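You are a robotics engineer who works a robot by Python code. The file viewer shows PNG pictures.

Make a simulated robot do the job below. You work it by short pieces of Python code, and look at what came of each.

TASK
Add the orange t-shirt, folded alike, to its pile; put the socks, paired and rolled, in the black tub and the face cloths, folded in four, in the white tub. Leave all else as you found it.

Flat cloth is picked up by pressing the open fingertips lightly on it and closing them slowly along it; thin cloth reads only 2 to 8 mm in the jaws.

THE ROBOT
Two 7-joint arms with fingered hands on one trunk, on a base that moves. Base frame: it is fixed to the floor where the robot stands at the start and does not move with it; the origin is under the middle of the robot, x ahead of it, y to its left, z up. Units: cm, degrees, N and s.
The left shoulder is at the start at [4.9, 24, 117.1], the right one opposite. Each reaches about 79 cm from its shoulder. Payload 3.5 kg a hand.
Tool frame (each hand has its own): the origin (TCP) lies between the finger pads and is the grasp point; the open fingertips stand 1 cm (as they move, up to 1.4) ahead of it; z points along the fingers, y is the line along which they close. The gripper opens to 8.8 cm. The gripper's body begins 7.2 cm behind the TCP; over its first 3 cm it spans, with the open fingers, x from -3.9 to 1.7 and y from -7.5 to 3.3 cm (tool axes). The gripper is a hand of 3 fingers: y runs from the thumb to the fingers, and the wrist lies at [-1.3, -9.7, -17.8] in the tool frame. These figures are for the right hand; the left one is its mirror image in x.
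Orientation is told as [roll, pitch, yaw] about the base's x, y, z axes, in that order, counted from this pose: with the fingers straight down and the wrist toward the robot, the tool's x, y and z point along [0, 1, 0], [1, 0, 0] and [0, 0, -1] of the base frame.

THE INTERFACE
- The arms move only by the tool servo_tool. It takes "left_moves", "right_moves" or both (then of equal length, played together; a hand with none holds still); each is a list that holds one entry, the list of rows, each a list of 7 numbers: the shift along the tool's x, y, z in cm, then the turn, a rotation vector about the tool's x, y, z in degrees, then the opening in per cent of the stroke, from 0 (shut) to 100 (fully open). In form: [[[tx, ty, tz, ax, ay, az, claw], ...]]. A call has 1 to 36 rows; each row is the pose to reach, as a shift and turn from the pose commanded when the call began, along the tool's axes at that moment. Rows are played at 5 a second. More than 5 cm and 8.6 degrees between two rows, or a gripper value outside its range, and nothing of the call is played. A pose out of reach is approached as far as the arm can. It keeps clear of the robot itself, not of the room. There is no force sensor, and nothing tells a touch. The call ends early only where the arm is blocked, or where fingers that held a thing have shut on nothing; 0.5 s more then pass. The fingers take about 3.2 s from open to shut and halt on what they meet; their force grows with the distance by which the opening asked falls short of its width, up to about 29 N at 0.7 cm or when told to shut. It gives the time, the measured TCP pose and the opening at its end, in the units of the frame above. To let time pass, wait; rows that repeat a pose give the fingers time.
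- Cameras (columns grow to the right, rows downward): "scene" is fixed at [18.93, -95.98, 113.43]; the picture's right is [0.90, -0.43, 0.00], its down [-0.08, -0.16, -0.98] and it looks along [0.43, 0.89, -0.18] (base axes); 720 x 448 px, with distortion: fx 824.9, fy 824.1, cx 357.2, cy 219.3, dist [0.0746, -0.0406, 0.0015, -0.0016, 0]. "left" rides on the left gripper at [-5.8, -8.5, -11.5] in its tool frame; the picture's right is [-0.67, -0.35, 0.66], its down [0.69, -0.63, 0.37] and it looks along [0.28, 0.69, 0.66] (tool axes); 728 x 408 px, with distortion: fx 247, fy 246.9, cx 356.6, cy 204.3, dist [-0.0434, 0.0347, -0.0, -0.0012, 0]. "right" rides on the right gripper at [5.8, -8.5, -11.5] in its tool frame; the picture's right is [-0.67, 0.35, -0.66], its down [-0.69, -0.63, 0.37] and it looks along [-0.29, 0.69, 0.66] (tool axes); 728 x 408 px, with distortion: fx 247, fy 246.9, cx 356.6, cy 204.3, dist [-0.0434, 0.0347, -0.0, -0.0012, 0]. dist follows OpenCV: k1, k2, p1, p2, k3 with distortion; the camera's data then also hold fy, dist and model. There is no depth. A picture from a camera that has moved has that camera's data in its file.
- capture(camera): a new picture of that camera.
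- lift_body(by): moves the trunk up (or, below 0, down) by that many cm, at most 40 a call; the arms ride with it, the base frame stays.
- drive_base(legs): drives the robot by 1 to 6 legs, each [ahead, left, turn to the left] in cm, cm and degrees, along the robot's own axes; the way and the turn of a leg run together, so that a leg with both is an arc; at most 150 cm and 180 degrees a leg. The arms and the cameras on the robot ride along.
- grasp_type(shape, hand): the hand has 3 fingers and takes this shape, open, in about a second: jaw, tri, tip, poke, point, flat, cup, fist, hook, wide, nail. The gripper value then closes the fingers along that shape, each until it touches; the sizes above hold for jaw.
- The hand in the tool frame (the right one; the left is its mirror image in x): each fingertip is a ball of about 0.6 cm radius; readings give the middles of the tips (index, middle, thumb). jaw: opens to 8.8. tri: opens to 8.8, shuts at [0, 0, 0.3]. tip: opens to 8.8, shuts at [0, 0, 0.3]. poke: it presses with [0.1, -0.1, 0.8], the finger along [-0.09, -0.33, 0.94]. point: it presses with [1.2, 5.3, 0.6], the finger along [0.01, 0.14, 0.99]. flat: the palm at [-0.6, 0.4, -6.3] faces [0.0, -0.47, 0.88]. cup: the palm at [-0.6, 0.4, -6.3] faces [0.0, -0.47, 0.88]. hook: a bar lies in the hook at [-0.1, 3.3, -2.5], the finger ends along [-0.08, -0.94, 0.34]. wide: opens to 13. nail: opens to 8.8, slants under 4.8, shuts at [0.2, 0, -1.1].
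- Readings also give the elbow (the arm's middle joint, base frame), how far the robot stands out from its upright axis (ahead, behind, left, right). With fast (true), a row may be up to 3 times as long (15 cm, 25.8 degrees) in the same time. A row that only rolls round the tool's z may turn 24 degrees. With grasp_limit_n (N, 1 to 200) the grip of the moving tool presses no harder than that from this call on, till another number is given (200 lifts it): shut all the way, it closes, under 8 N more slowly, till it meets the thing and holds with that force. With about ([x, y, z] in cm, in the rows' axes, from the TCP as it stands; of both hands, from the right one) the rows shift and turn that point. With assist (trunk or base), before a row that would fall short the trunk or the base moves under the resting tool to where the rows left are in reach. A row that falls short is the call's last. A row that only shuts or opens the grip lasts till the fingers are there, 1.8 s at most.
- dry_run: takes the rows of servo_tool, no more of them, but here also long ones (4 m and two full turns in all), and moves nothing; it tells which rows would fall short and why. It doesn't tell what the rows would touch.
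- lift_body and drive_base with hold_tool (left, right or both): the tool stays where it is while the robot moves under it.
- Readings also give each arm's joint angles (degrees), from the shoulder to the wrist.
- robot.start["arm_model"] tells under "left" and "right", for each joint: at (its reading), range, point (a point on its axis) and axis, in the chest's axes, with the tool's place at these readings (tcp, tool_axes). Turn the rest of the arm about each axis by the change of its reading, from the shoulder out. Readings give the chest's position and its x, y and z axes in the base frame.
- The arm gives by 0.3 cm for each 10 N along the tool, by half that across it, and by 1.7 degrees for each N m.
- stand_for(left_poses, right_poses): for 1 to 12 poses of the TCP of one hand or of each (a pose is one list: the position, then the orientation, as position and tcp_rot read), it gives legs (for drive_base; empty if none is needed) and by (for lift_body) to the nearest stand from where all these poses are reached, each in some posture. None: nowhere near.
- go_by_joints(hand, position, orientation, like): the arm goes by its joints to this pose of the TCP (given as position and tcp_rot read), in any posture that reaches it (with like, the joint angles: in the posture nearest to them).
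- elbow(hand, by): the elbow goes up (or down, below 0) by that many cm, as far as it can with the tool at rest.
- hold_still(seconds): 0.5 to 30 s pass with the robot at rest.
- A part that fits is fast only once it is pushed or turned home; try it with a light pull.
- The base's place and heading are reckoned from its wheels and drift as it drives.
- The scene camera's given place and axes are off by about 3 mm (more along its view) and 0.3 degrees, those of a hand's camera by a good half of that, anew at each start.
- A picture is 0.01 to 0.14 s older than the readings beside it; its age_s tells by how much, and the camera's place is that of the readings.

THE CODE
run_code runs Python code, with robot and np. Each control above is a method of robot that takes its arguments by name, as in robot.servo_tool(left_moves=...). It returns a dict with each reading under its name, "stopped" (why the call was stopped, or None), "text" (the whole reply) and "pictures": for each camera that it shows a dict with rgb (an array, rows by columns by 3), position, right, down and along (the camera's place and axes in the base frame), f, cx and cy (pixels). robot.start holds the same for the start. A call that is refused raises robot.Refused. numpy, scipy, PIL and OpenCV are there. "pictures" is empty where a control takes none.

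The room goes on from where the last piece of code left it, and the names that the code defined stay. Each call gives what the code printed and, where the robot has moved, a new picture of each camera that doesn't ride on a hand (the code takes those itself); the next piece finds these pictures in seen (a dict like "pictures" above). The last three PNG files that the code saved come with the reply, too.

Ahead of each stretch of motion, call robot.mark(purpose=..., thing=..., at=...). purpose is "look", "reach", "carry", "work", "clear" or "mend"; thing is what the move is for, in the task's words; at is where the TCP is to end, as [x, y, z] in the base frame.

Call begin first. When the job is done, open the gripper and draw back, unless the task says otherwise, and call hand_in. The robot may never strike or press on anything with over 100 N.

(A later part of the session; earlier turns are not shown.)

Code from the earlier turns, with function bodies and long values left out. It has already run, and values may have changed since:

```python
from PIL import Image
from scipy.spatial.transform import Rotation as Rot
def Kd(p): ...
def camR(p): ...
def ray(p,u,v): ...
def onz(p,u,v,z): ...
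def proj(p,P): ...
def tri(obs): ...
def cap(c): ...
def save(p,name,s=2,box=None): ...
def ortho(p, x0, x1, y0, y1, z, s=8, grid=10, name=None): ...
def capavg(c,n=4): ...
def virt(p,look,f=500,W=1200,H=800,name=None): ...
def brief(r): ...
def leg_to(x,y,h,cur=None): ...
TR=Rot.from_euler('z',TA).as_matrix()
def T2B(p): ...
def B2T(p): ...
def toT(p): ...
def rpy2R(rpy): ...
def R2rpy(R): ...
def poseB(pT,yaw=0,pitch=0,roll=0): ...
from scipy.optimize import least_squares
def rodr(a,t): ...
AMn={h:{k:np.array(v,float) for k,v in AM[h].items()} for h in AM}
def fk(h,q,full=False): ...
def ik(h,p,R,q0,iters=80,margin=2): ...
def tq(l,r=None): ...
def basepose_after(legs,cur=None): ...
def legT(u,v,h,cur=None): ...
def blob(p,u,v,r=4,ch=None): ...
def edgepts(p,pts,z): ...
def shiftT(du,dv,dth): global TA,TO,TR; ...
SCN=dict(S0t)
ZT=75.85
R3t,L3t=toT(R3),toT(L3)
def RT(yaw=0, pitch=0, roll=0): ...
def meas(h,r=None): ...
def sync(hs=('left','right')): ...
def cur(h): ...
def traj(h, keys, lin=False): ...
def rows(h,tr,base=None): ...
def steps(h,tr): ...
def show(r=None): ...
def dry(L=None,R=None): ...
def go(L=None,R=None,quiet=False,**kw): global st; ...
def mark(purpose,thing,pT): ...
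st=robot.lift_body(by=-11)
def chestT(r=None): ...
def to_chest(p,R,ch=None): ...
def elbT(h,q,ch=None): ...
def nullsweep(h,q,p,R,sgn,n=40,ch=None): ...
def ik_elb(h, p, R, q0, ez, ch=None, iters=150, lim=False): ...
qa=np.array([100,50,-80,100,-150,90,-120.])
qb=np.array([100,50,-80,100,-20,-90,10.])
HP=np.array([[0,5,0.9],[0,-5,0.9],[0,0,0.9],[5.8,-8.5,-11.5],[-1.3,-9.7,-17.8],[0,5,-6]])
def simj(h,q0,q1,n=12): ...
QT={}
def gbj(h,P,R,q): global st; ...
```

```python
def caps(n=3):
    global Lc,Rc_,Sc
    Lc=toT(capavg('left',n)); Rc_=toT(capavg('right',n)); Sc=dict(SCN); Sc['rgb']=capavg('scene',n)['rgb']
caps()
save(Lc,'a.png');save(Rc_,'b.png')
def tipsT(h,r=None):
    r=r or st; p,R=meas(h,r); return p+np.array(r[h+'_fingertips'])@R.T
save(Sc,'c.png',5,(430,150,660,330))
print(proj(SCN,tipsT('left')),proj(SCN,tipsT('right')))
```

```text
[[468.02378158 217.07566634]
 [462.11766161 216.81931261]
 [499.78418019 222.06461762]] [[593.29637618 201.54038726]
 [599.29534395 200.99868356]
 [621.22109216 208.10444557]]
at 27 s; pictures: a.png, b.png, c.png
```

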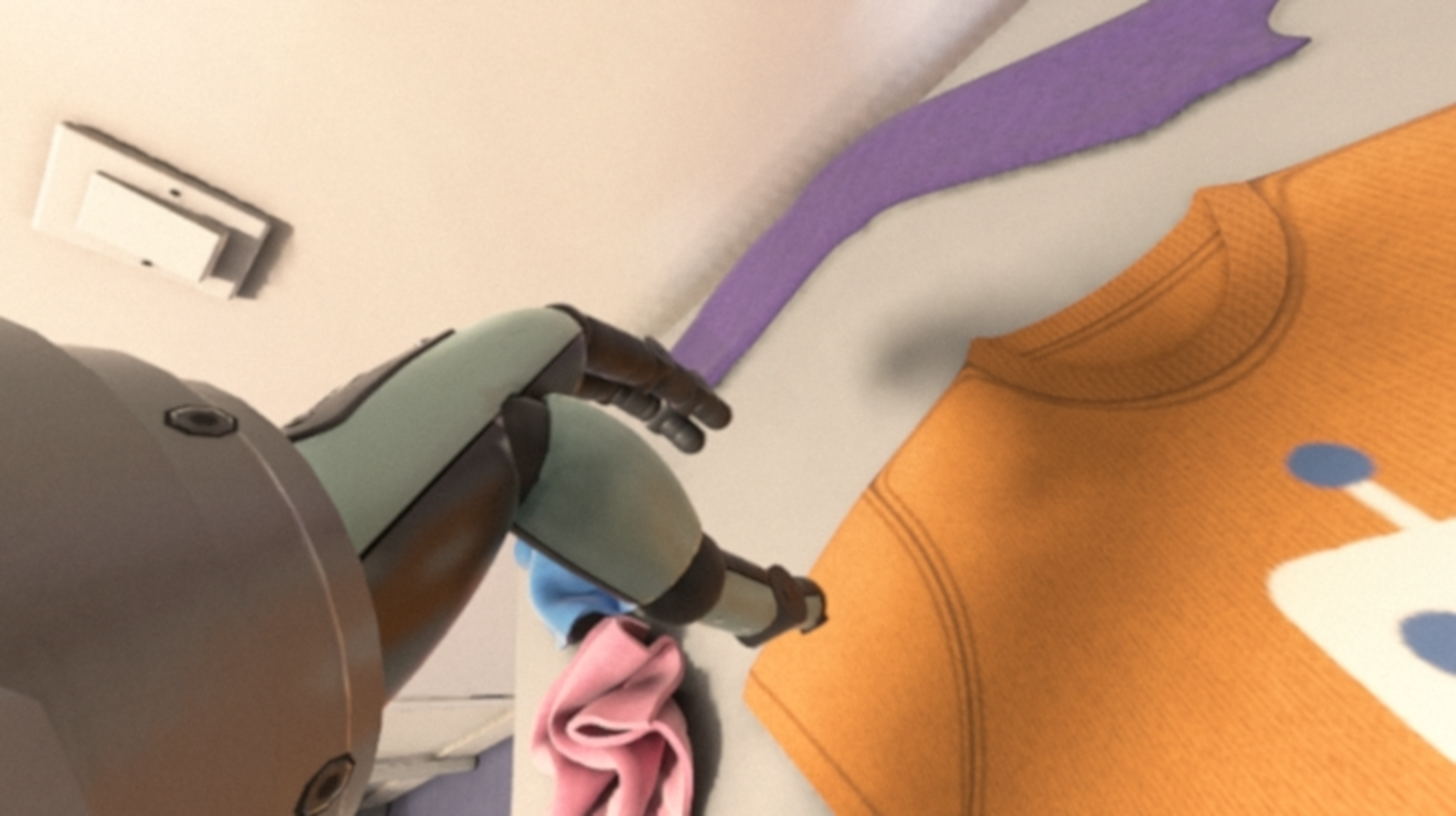

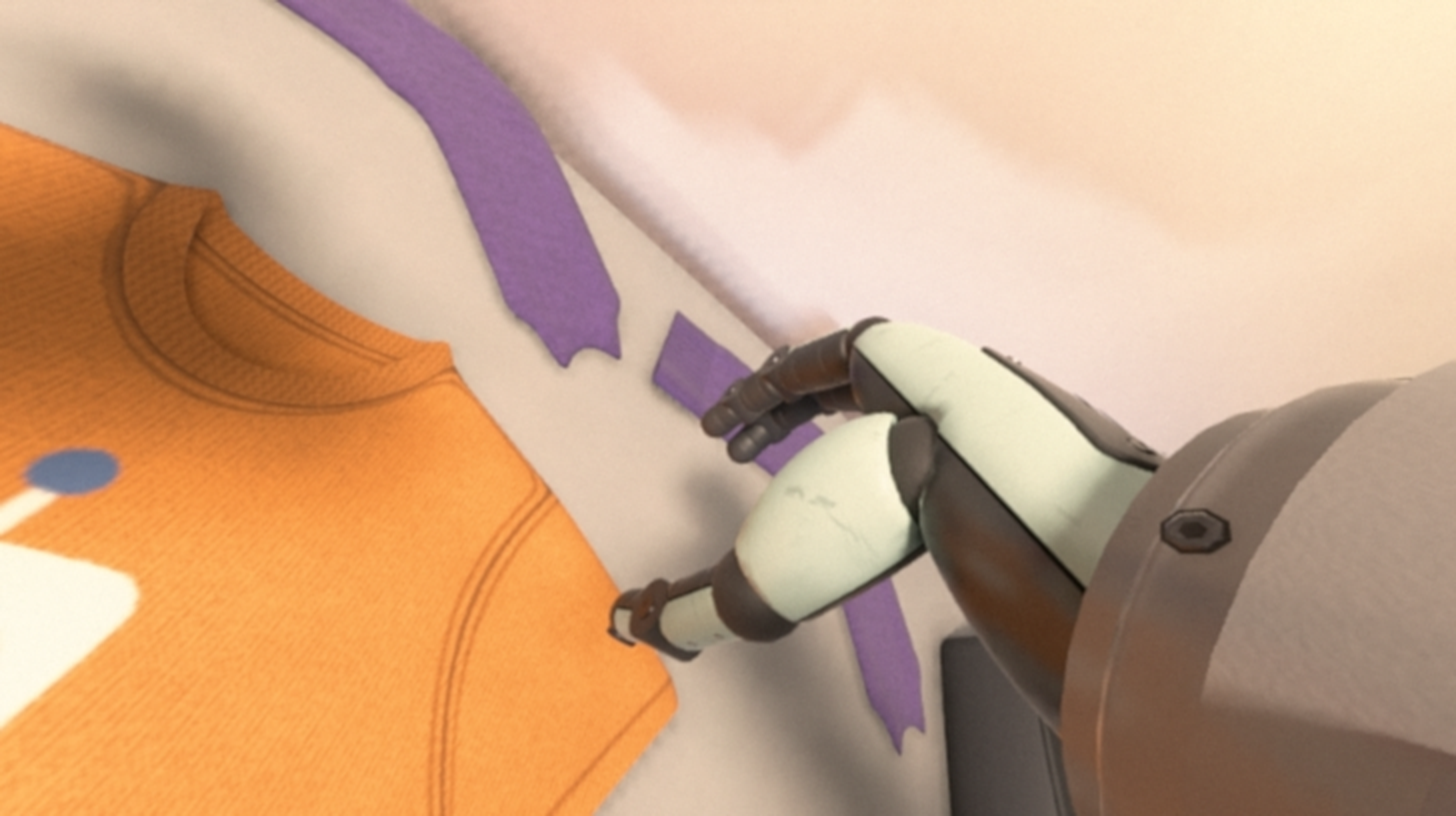

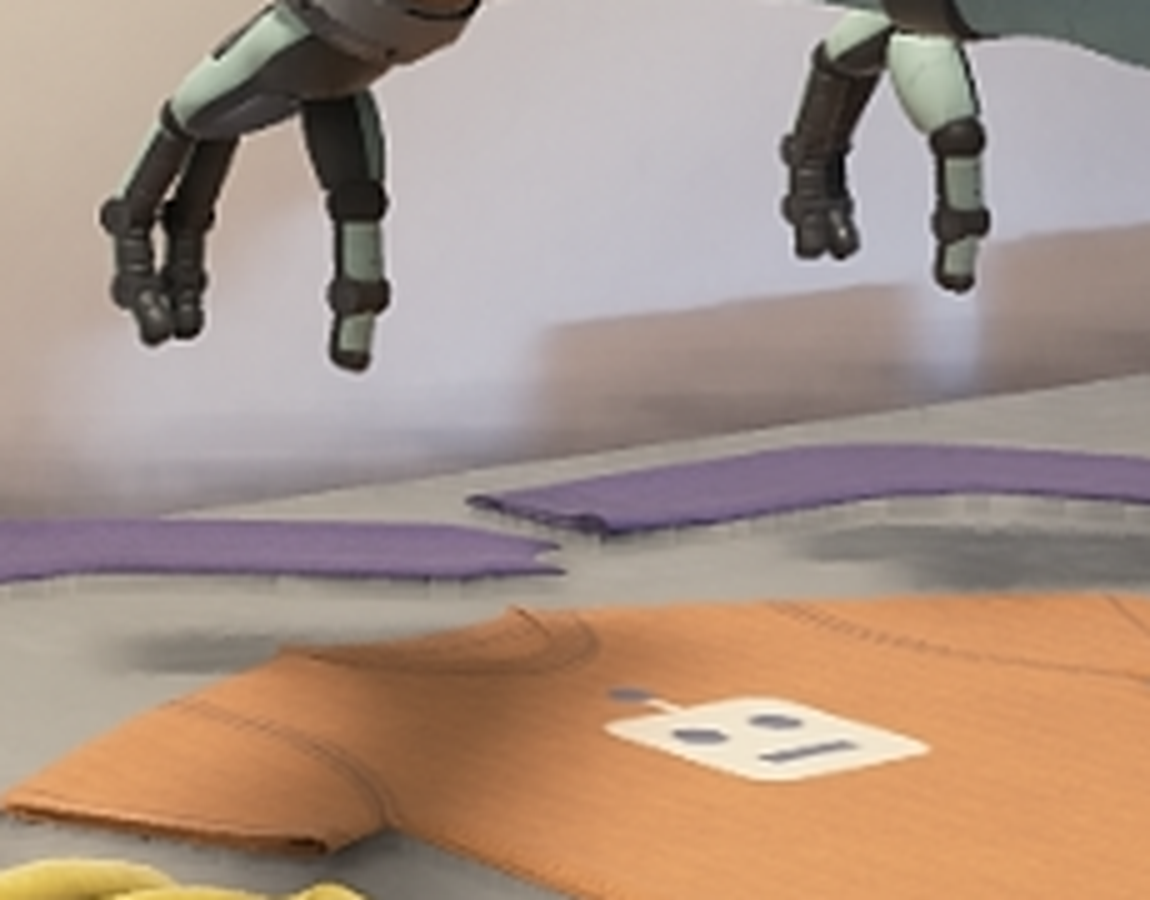

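```python
def px2(u,v,s=2,o=(0,0)): return (o[0]+(u+.5)/s-.5,o[1]+(v+.5)/s-.5)
ant=tri([(Lc,*px2(1330,464)),(Rc_,*px2(73,471))]); print('ant',ant)
print('collarL',tri([(Lc,*px2(973,339)),(Rc_,*px2(218,192))]))
print('collarR',tri([(Lc,*px2(1197,189)),(Rc_,*px2(449,343))]))
print('socktip',tri([(Lc,*px2(1311,39)),(Rc_,*px2(566,367))]))
print('ant L+R3',tri([(Lc,*px2(1330,464)),(R3t,298.02,207.87)]),'ant R+L3',tri([(Rc_,*px2(73,471)),(L3t,497.1,19.05)]))
eL=tri([(R3t,274.35,220.17),(L3t,512.8,33.83)])[0]; eR=tri([(R3t,290.09,234.14),(L3t,535.45,10.55)])[0]
P3=np.vstack([tipsT('left'),tipsT('right'),ant[0],eL,eR,[0,0,ZT]])
uv=np.array([px2(*q,5,(430,150)) for q in [(187,320),(153,327),(351,352),(808,243),(842,241),(954,274),(632,694),(699,736),(774,721)]]+[px2(172,826,4,(400,230))])
def adj(p,x):
    q=dict(p); Rm=Rot.from_rotvec(np.radians(x[:3])).as_matrix(); q['position']=p['position']+x[3:]
    for k in ('right','down','along'): q[k]=Rm@p[k]
    return q
s=least_squares(lambda x:np.r_[(proj(adj(SCN,x),P3)-uv).ravel(),x[:3]/0.5,x[3:]/1.0],np.zeros(6))
print(s.x.round(2),s.fun[:20].round(1))
SCN=adj(SCN,s.x)
```

```text
ant (array([50.28521842, 34.92572046, 76.60234446]), array([0.12, 0.12]))
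collarL (array([44.96245647, 46.78962116, 76.26076152]), array([0.09, 0.09]))
collarR (array([55.76912026, 46.89106645, 76.12308365]), array([0.09, 0.09]))
socktip (array([61.6776304 , 50.01179512, 76.30754846]), array([0.06, 0.06]))
ant L+R3 (array([50.41261286, 35.13571466, 76.05518261]), array([0.03, 0.03])) ant R+L3 (array([50.26770461, 34.82226797, 76.53867063]), array([0.01, 0.01]))
[-0.35  0.06 -0.28 -0.29  0.44  0.28] [-0.4  0.8  0.6 -0.9 -1.3 -0.5  0.3  0.6 -0.5  0.5 -0.9  1.1  0.3 -1.
  1.2 -0.5  1.1 -0.3 -0.3  0.2]
at 27 s; pictures: none, as the robot has not moved
```

```python
mark('reach','orange t-shirt',[38.5,40.7,76.8])
L=traj('left',[(5,[38.5,40.7,79],RT(10),68),(9,[38.5,40.7,76.8],None,None)])
R=traj('right',[(5,[62.1,40.7,79],RT(-10),68),(9,[62.1,40.7,76.8],None,None)])
go(L,R); print(st['left_fingertips'],st['right_fingertips'])
caps(1); 
def trio(box=(380,150,720,400),s=3):
    Image.fromarray(np.vstack([Lc['rgb'],Rc_['rgb']])).resize((1092,1224),Image.LANCZOS).save('a.png'); save(Sc,'b.png',s,box)
trio()
```

```text
left T [38.51 40.72 77.03] err [0.01 0.02 0.23] rot err 0.4 w 6.16 elb [ 20.  11. 103.] q [93, 39, -84, 70, 72, -71, 95]
right T [62.11 40.58 76.96] err [ 0.01 -0.12  0.16] rot err 0.3 w 6.05 elb [ 81.  11. 103.] q [94, 38, -85, 70, 73, -71, 96]
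t 29.3 base [ 50.9 -29.2] 90.5 chest [ 51.1 -24.  105.6] bow 15.1 [-14.0, 31.4]
[[-0.52, 3.59, 0.48], [0.96, 3.56, 0.26], [0.01, -3.68, 0.28]] [[0.46, 3.58, 0.26], [-0.88, 3.63, 0.24], [-0.02, -3.6, 0.36]]
at 29 s; pictures: scene, a.png, b.png
```

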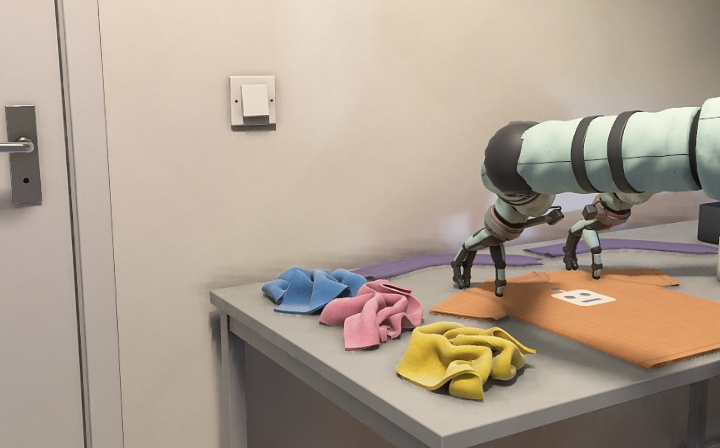

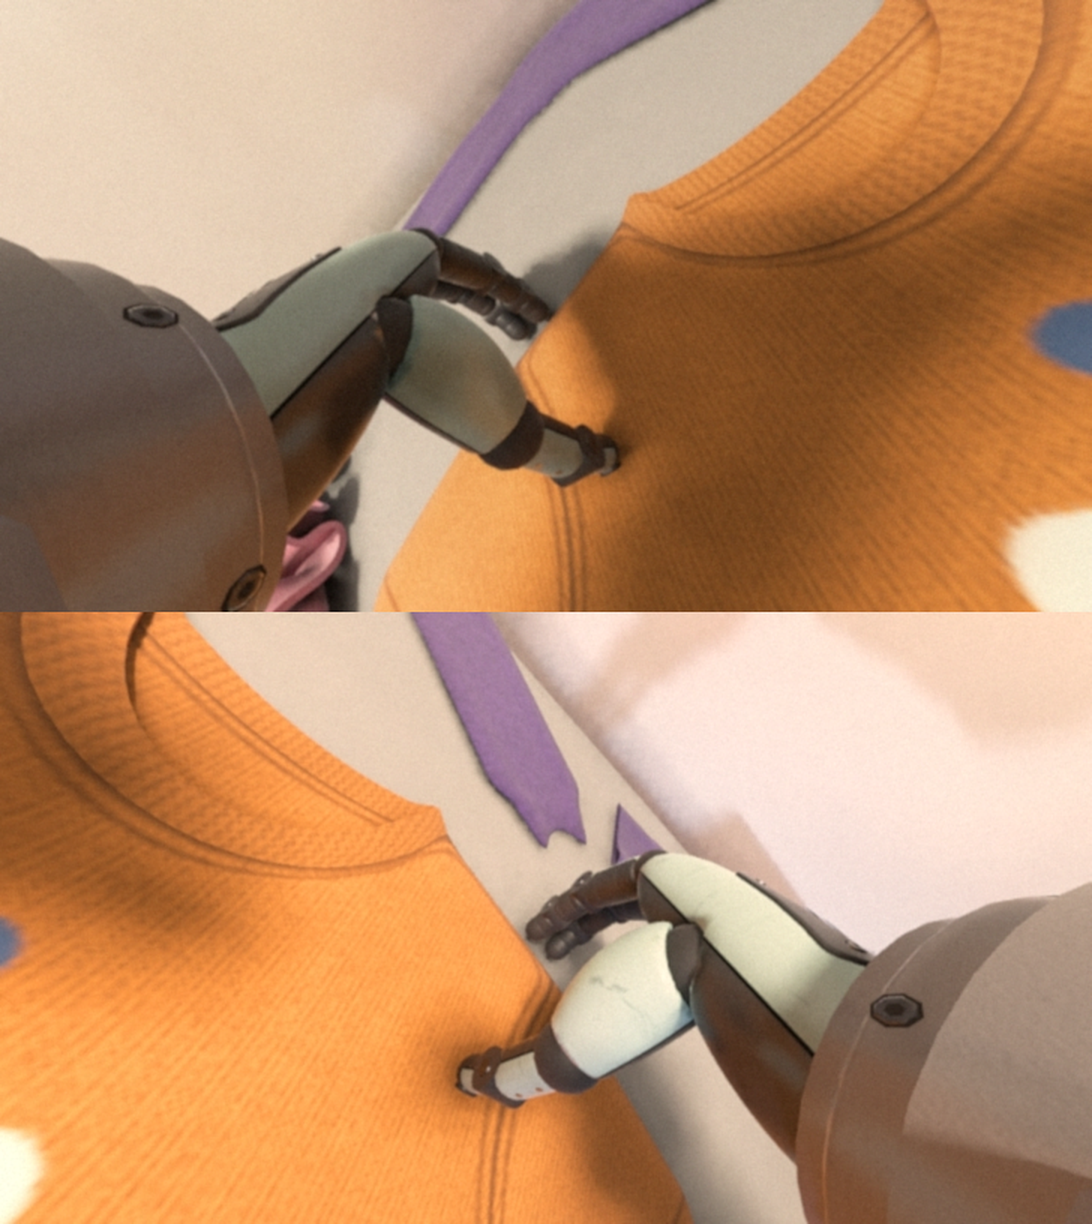

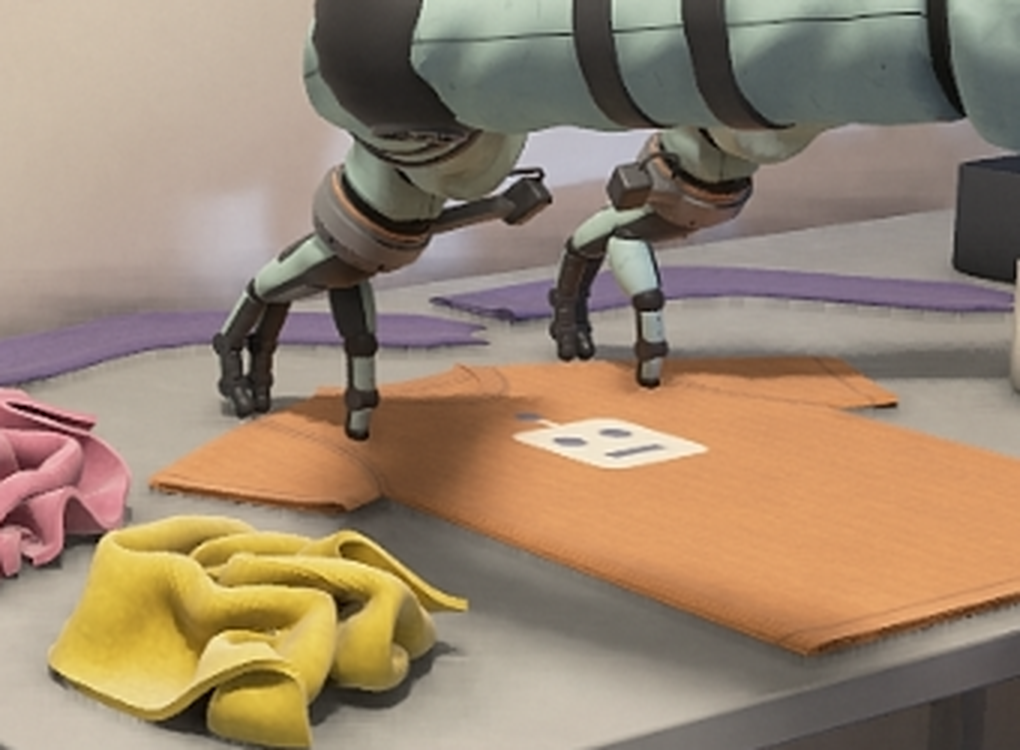

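```python
mark('work','orange t-shirt',[38.5,40.7,76.8])
go(traj('left',[(5,None,None,34)]),traj('right',[(5,None,None,34)])); print(st['left_fingertips'],st['right_fingertips'])
go(traj('left',[(5,None,None,0),(6,None,None,0)]),traj('right',[(5,None,None,0),(6,None,None,0)])); print(st['left_fingertips'],st['right_fingertips'])
caps(1); trio()
```

```text
left T [38.5  40.78 77.1 ] err [0.   0.08 0.3 ] rot err 0.2 w 3.05 elb [ 20.  11. 103.] q [93, 39, -84, 70, 72, -71, 95]
right T [62.13 40.61 76.91] err [ 0.03 -0.09  0.11] rot err 0.1 w 1.51 elb [ 82.  11. 103.] q [93, 38, -85, 70, 73, -71, 97]
t 33.6 base [ 50.9 -29.2] 90.5 chest [ 51.1 -24.  105.6] bow 15.1 [-14.0, 31.4]
[[-0.51, 2.1, 0.41], [0.98, 1.98, 0.36], [0.03, -2.39, 0.35]] [[0.49, 1.22, 0.24], [-0.93, 1.41, 0.26], [0.14, -0.58, 0.0]]
left T [38.5  40.75 76.98] err [-0.    0.05  0.18] rot err 0.3 w 0.56 elb [ 20.  11. 103.] q [93, 39, -84, 70, 72, -71, 95]
right T [62.14 40.59 76.93] err [ 0.04 -0.11  0.13] rot err 0.2 w 0.59 elb [ 82.  11. 103.] q [94, 38, -85, 70, 73, -71, 97]
t 36.5 base [ 50.9 -29.2] 90.5 chest [ 51.1 -24.  105.6] bow 15.1 [-14.0, 31.4]
[[-0.49, 0.71, 0.28], [1.07, 0.53, 0.15], [0.01, -0.53, 0.1]] [[0.53, 0.92, 0.3], [-0.89, 0.67, 0.09], [0.12, -0.26, -0.03]]
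at 37 s; pictures: scene, a.png, b.png
```

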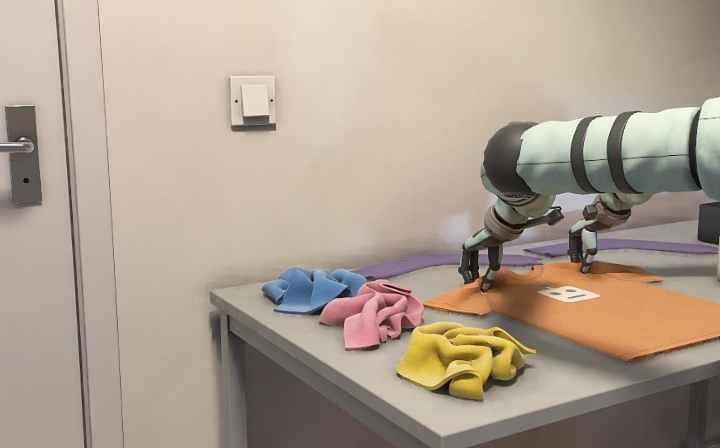

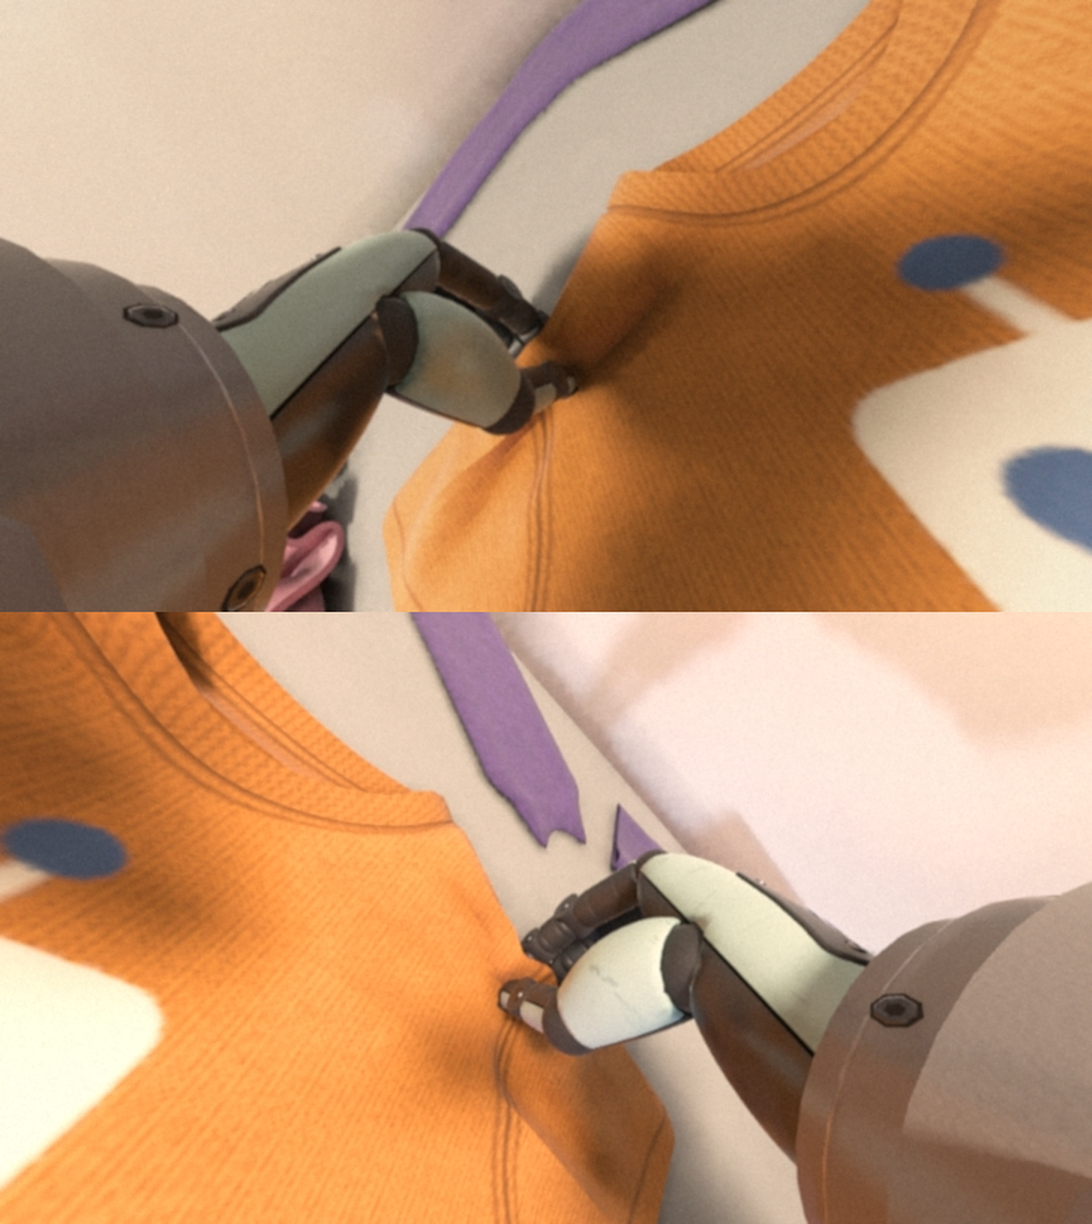

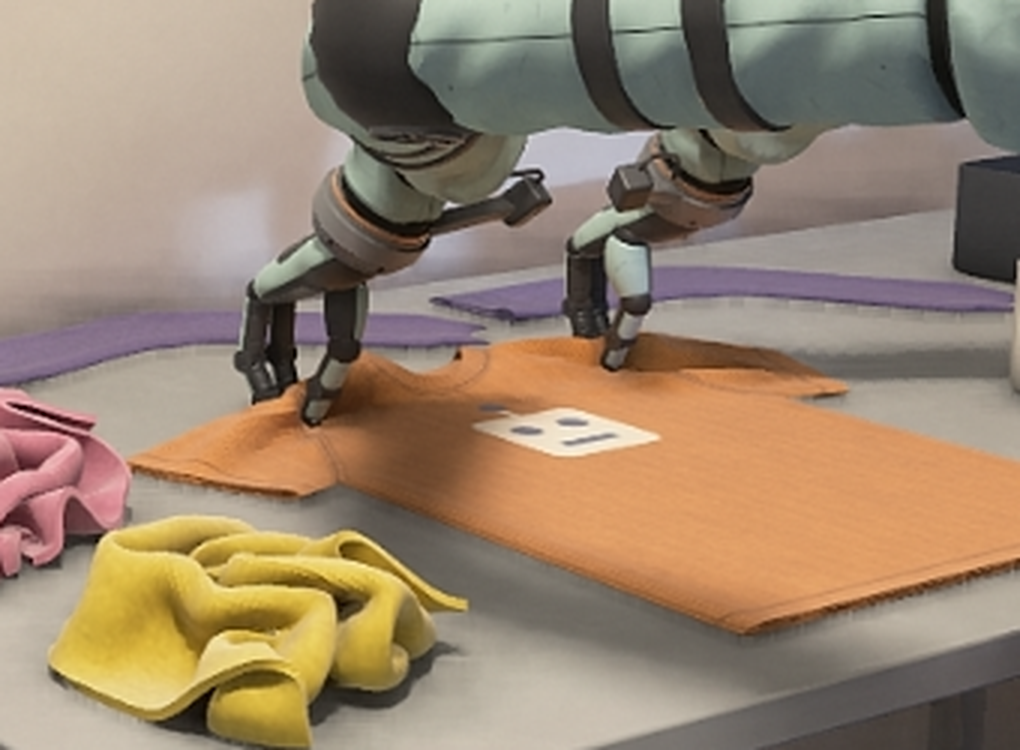

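```python
def rot(ax,deg): return Rot.from_euler({'u':'x','v':'y','z':'z'}[ax],deg,degrees=True).as_matrix()
mark('work','orange t-shirt',[38.5,46,121])
L=traj('left',[(3,[38.5,40.8,80],RT(10),0),(20,[38.3,46,121],rot('u',50)@RT(8),0)])
R=traj('right',[(3,[62.1,40.8,80],RT(-10),0),(20,[62.3,46,121],rot('u',50)@RT(-8),0)])
q=dry(L,R)
if 'every row is in reach' in q['text']:
    go(L,R); caps(1); trio((380,0,720,400),2.5)
```

```text
left (np.float64(3.5), np.float64(2.9)) 20
right (np.float64(3.5), np.float64(2.9)) 20
every row is in reach
left fingertips at the last pose, as now bent (base frame): [[99.0, 22.4, 121.4], [97.7, 22.1, 121.3], [98.8, 21.4, 120.6]]
right fingertips at the last pose, as now bent (base frame): [[122.1, 24.3, 121.5], [123.5, 23.8, 121.2], [122.4, 23.3, 120.7]]
left T [ 38.36  46.02 121.1 ] err [0.06 0.02 0.1 ] rot err 0.4 w 0.25 elb [ 17.   8. 118.] q [119, 52, -74, 80, 50, -74, 100]
right T [ 62.27  46.06 120.97] err [-0.03  0.06 -0.03] rot err 0.5 w 0.17 elb [ 84.   8. 118.] q [120, 52, -75, 79, 51, -75, 102]
t 41.1 base [ 50.9 -29.2] 90.5 chest [ 51.1 -24.  105.7] bow 15.1 [-14.0, 31.4]
at 41 s; pictures: scene, a.png, b.png
```

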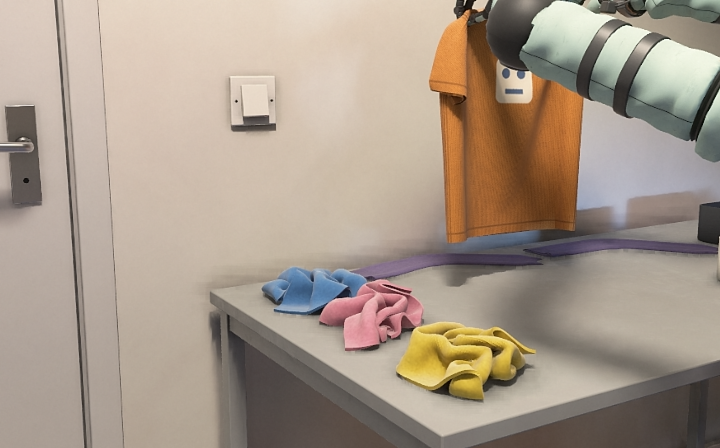

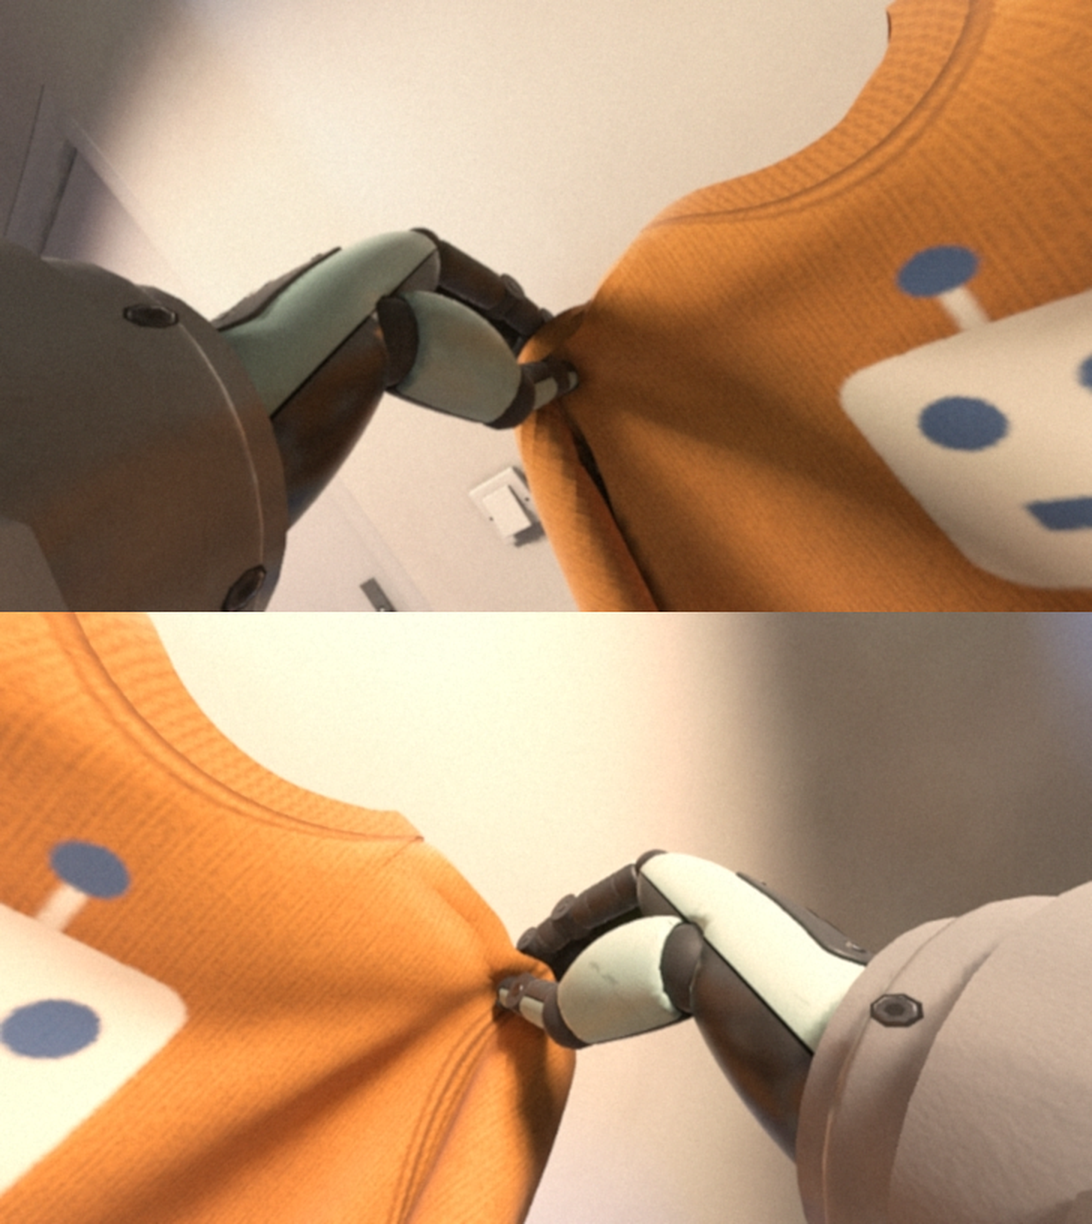

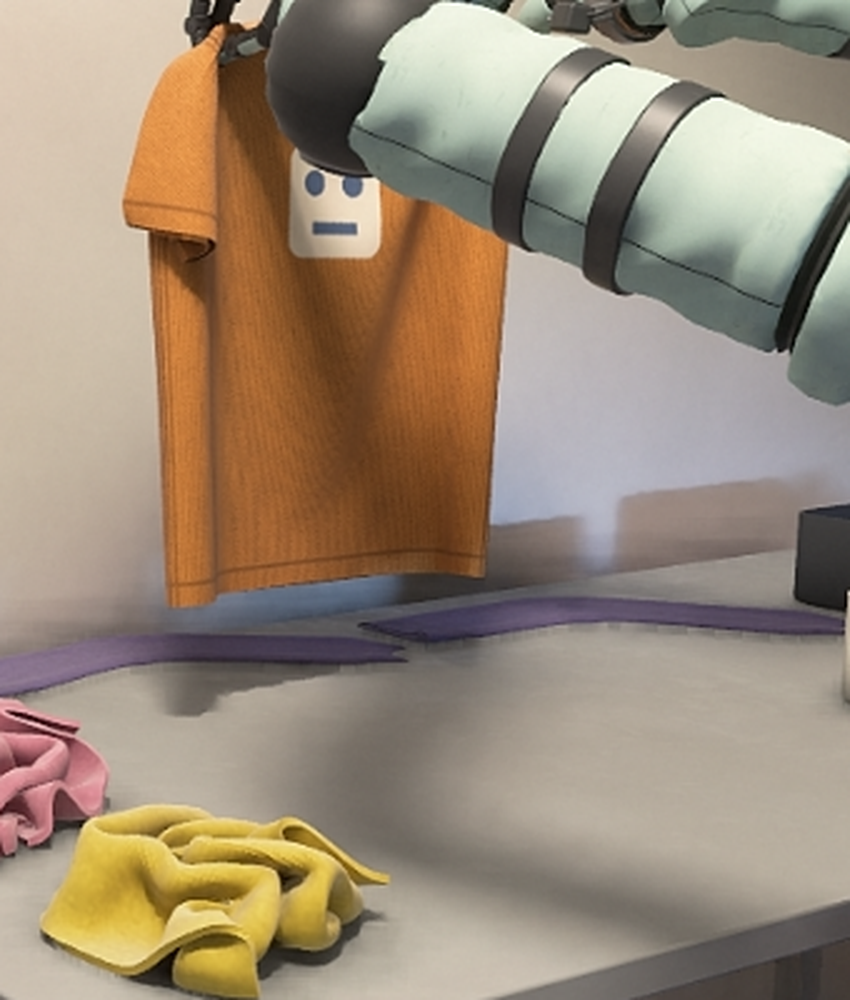

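```python
def onplane(p,u,v,ax,val):
    r=ray(p,u,v); o=np.array(p['position']); return o+r*(val-o[ax])/r[ax]
for q in [(170,606),(215,600),(485,576),(125,225),(215,235)]: print(onplane(SCN,*px2(*q,2.5,(380,0)),1,46).round(1))
def both(keys):
    # keys: (row, du, v, z, pitch, yaw, open) mirrored about UC
    L=traj('left',[(k[0],[UC-k[1],k[2],k[3]],rot('u',k[4])@RT(k[5]),k[6]) for k in keys])
    R=traj('right',[(k[0],[UC+k[1],k[2],k[3]],rot('u',k[4])@RT(-k[5]),k[6]) for k in keys])
    return L,R
UC=50.3
L,R=both([(4,12,47.5,115.5,50,4,0),(8,12,41,110,48,2,0),(18,12,22,93,40,0,0),(26,12,9.5,80.5,30,0,0),(29,12,7.5,78.6,30,0,0)])
dry(L,R)
v1=virt(Lc,[30,46,105],f=350,W=700,H=700); v2=virt(Rc_,[70,46,105],f=350,W=700,H=700)
Image.fromarray(np.hstack([v1['rgb'],v2['rgb']])).save('a.png')
```

```text
[35.5 46.  84. ]
[39.4 46.  84. ]
[65.2 46.  83.1]
[ 31.1  46.  109.9]
[ 38.5  46.  109.1]
left (np.float64(2.7), np.float64(1.3)) 29
right (np.float64(2.7), np.float64(1.3)) 29
left hand would fall short: row 20, 21, 22, 23, 24, 25, 26, 27, 28, 29 (row 20: the arm would meet the robot's body; short by 1.4 cm and 1.0 degrees; the last pose is in reach with the trunk moved by 5.0 cm; with assist the robot looks for a place from which the rows are in reach)
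right hand would fall short: row 20, 21, 22, 23, 24, 25, 26, 27, 28, 29 (row 20: the arm would meet the robot's body; short by 0.4 cm and 0.0 degrees; the last pose is in reach with the trunk moved by 5.0 cm; with assist the robot looks for a place from which the rows are in reach)
left fingertips at the last pose, as now bent (base frame): [[101.9, -15.8, 78.7], [100.5, -16.1, 78.7], [101.6, -17.0, 78.3]]
right fingertips at the last pose, as now bent (base frame): [[124.6, -14.2, 78.8], [126.0, -14.6, 78.7], [125.0, -15.3, 78.5]]
at 43 s; pictures: scene, a.png
```

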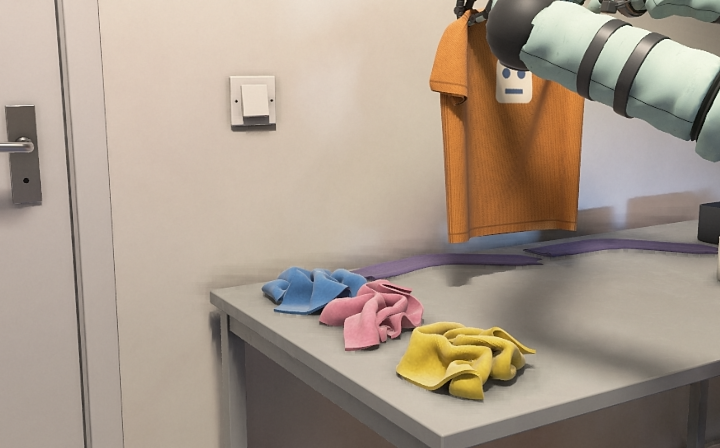

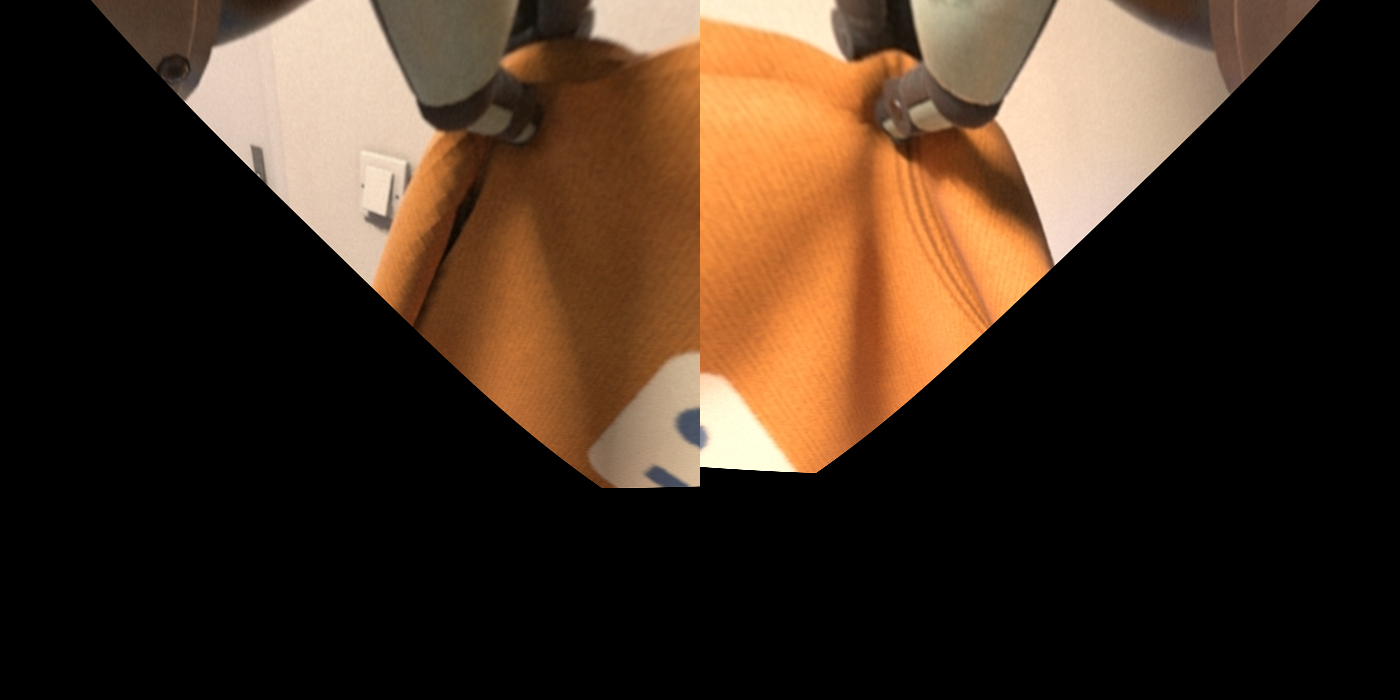

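```python
mark('work','orange t-shirt',[38.3,7.5,78.6])
L,R=both([(4,12,47.5,114.5,48,-2,0),(8,12,41.5,109,44,-10,0),(14,12,30,99.5,36,-20,0)])
q=dry(L,R)
if 'every row is in reach' in q['text']:
    go(L,R)
    st=robot.lift_body(by=11,hold_tool='both'); show(); print(st['stopped'])
    caps(1); trio((380,0,720,400),2.5)
```

```text
left (np.float64(2.7), np.float64(2.5)) 14
right (np.float64(2.7), np.float64(2.5)) 14
every row is in reach
left fingertips at the last pose, as now bent (base frame): [[100.5, 6.4, 99.6], [99.2, 6.5, 99.9], [99.8, 5.4, 99.2]]
right fingertips at the last pose, as now bent (base frame): [[122.7, 8.1, 99.6], [124.2, 8.1, 99.7], [123.6, 7.2, 99.2]]
left T [38.36 30.01 99.51] err [0.06 0.01 0.01] rot err 0.2 w 0.0 elb [  7.   3. 114.] q [106, 73, -83, 128, 46, -74, 100]
right T [62.32 29.98 99.5 ] err [ 0.02 -0.02 -0.  ] rot err 0.3 w 0.17 elb [ 94.   4. 114.] q [106, 71, -82, 128, 47, -76, 102]
t 46.7 base [ 50.9 -29.2] 90.5 chest [ 51.1 -24.  105.5] bow 15.2 [-14.0, 31.4]
left T [38.35 30.04 99.4 ] err [ 0.05  0.04 -0.1 ] rot err 0.2 w 0.0 elb [  9.   1. 119.] q [85, 60, -90, 114, 21, -66, 108]
right T [62.3  29.97 99.41] err [-0.   -0.03 -0.09] rot err 0.4 w 0.17 elb [ 92.   2. 120.] q [86, 58, -92, 114, 22, -68, 110]
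t 49.1 base [ 50.9 -29.2] 90.5 chest [ 51.1 -28.4 117.4] bow 6.6 [-25.0, 20.4]
None
at 49 s; pictures: scene, a.png, b.png
```

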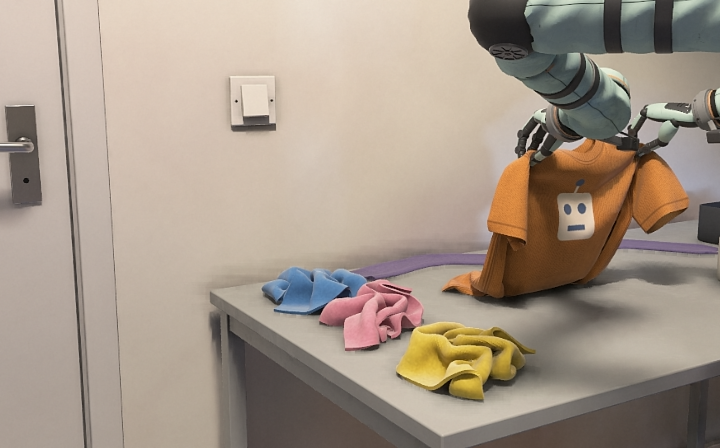

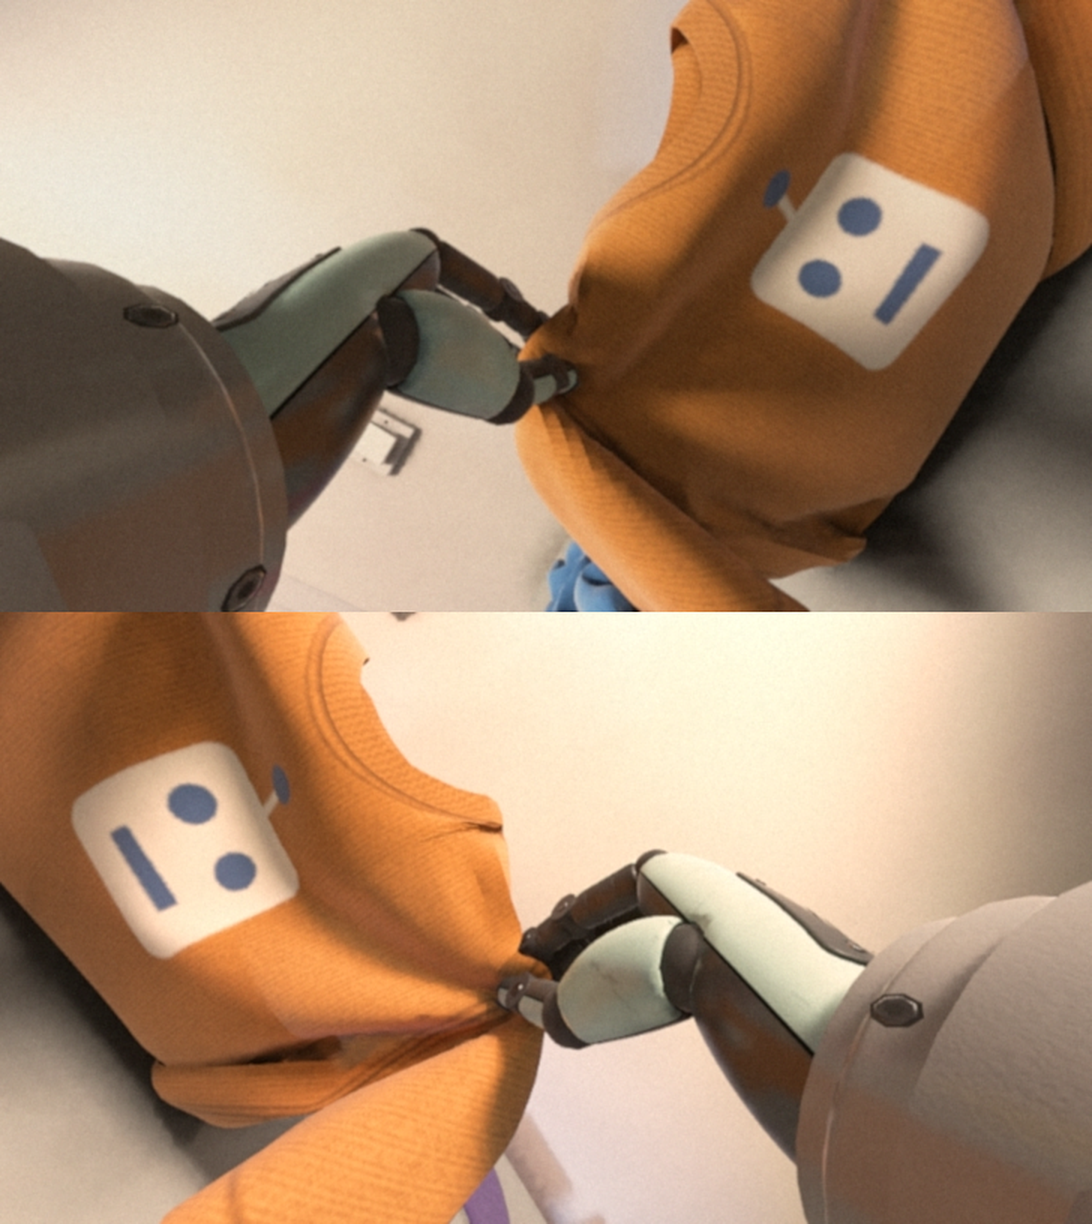

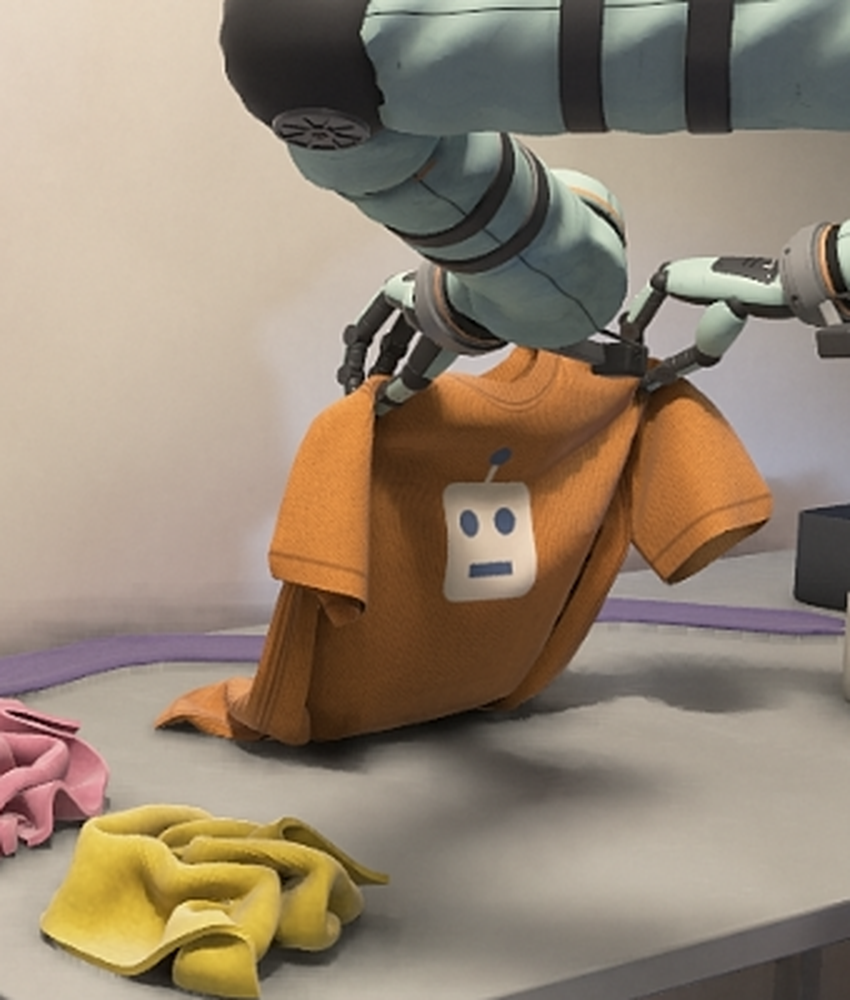

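```python
L,R=both([(5,12,21,91.5,28,-20,0),(11,12,11.5,82,20,-15,0),(15,12,7.5,78.3,15,-10,0)])
q=dry(L,R)
if 'every row is in reach' in q['text']:
    go(L,R)
    caps(1); trio((380,100,720,400),3)
```

```text
left (np.float64(2.5), np.float64(1.8)) 15
right (np.float64(2.5), np.float64(1.8)) 15
every row is in reach
left fingertips at the last pose, as now bent (base frame): [[101.9, -15.8, 78.1], [100.3, -16.4, 78.3], [101.5, -17.0, 78.1]]
right fingertips at the last pose, as now bent (base frame): [[124.4, -14.3, 78.2], [125.9, -14.5, 78.3], [125.0, -15.4, 78.2]]
left T [38.4   7.5  78.39] err [0.1  0.   0.09] rot err 0.1 w 0.0 elb [  9.  -4. 104.] q [52, 50, -96, 128, 16, -97, 130]
right T [62.3   7.47 78.45] err [ 0.   -0.03  0.15] rot err 0.2 w 0.17 elb [ 92.  -3. 103.] q [54, 48, -97, 128, 19, -100, 133]
t 54.1 base [ 50.9 -29.2] 90.5 chest [ 51.1 -28.6 117.4] bow 6.5 [-25.0, 20.4]
at 54 s; pictures: scene, a.png, b.png
```

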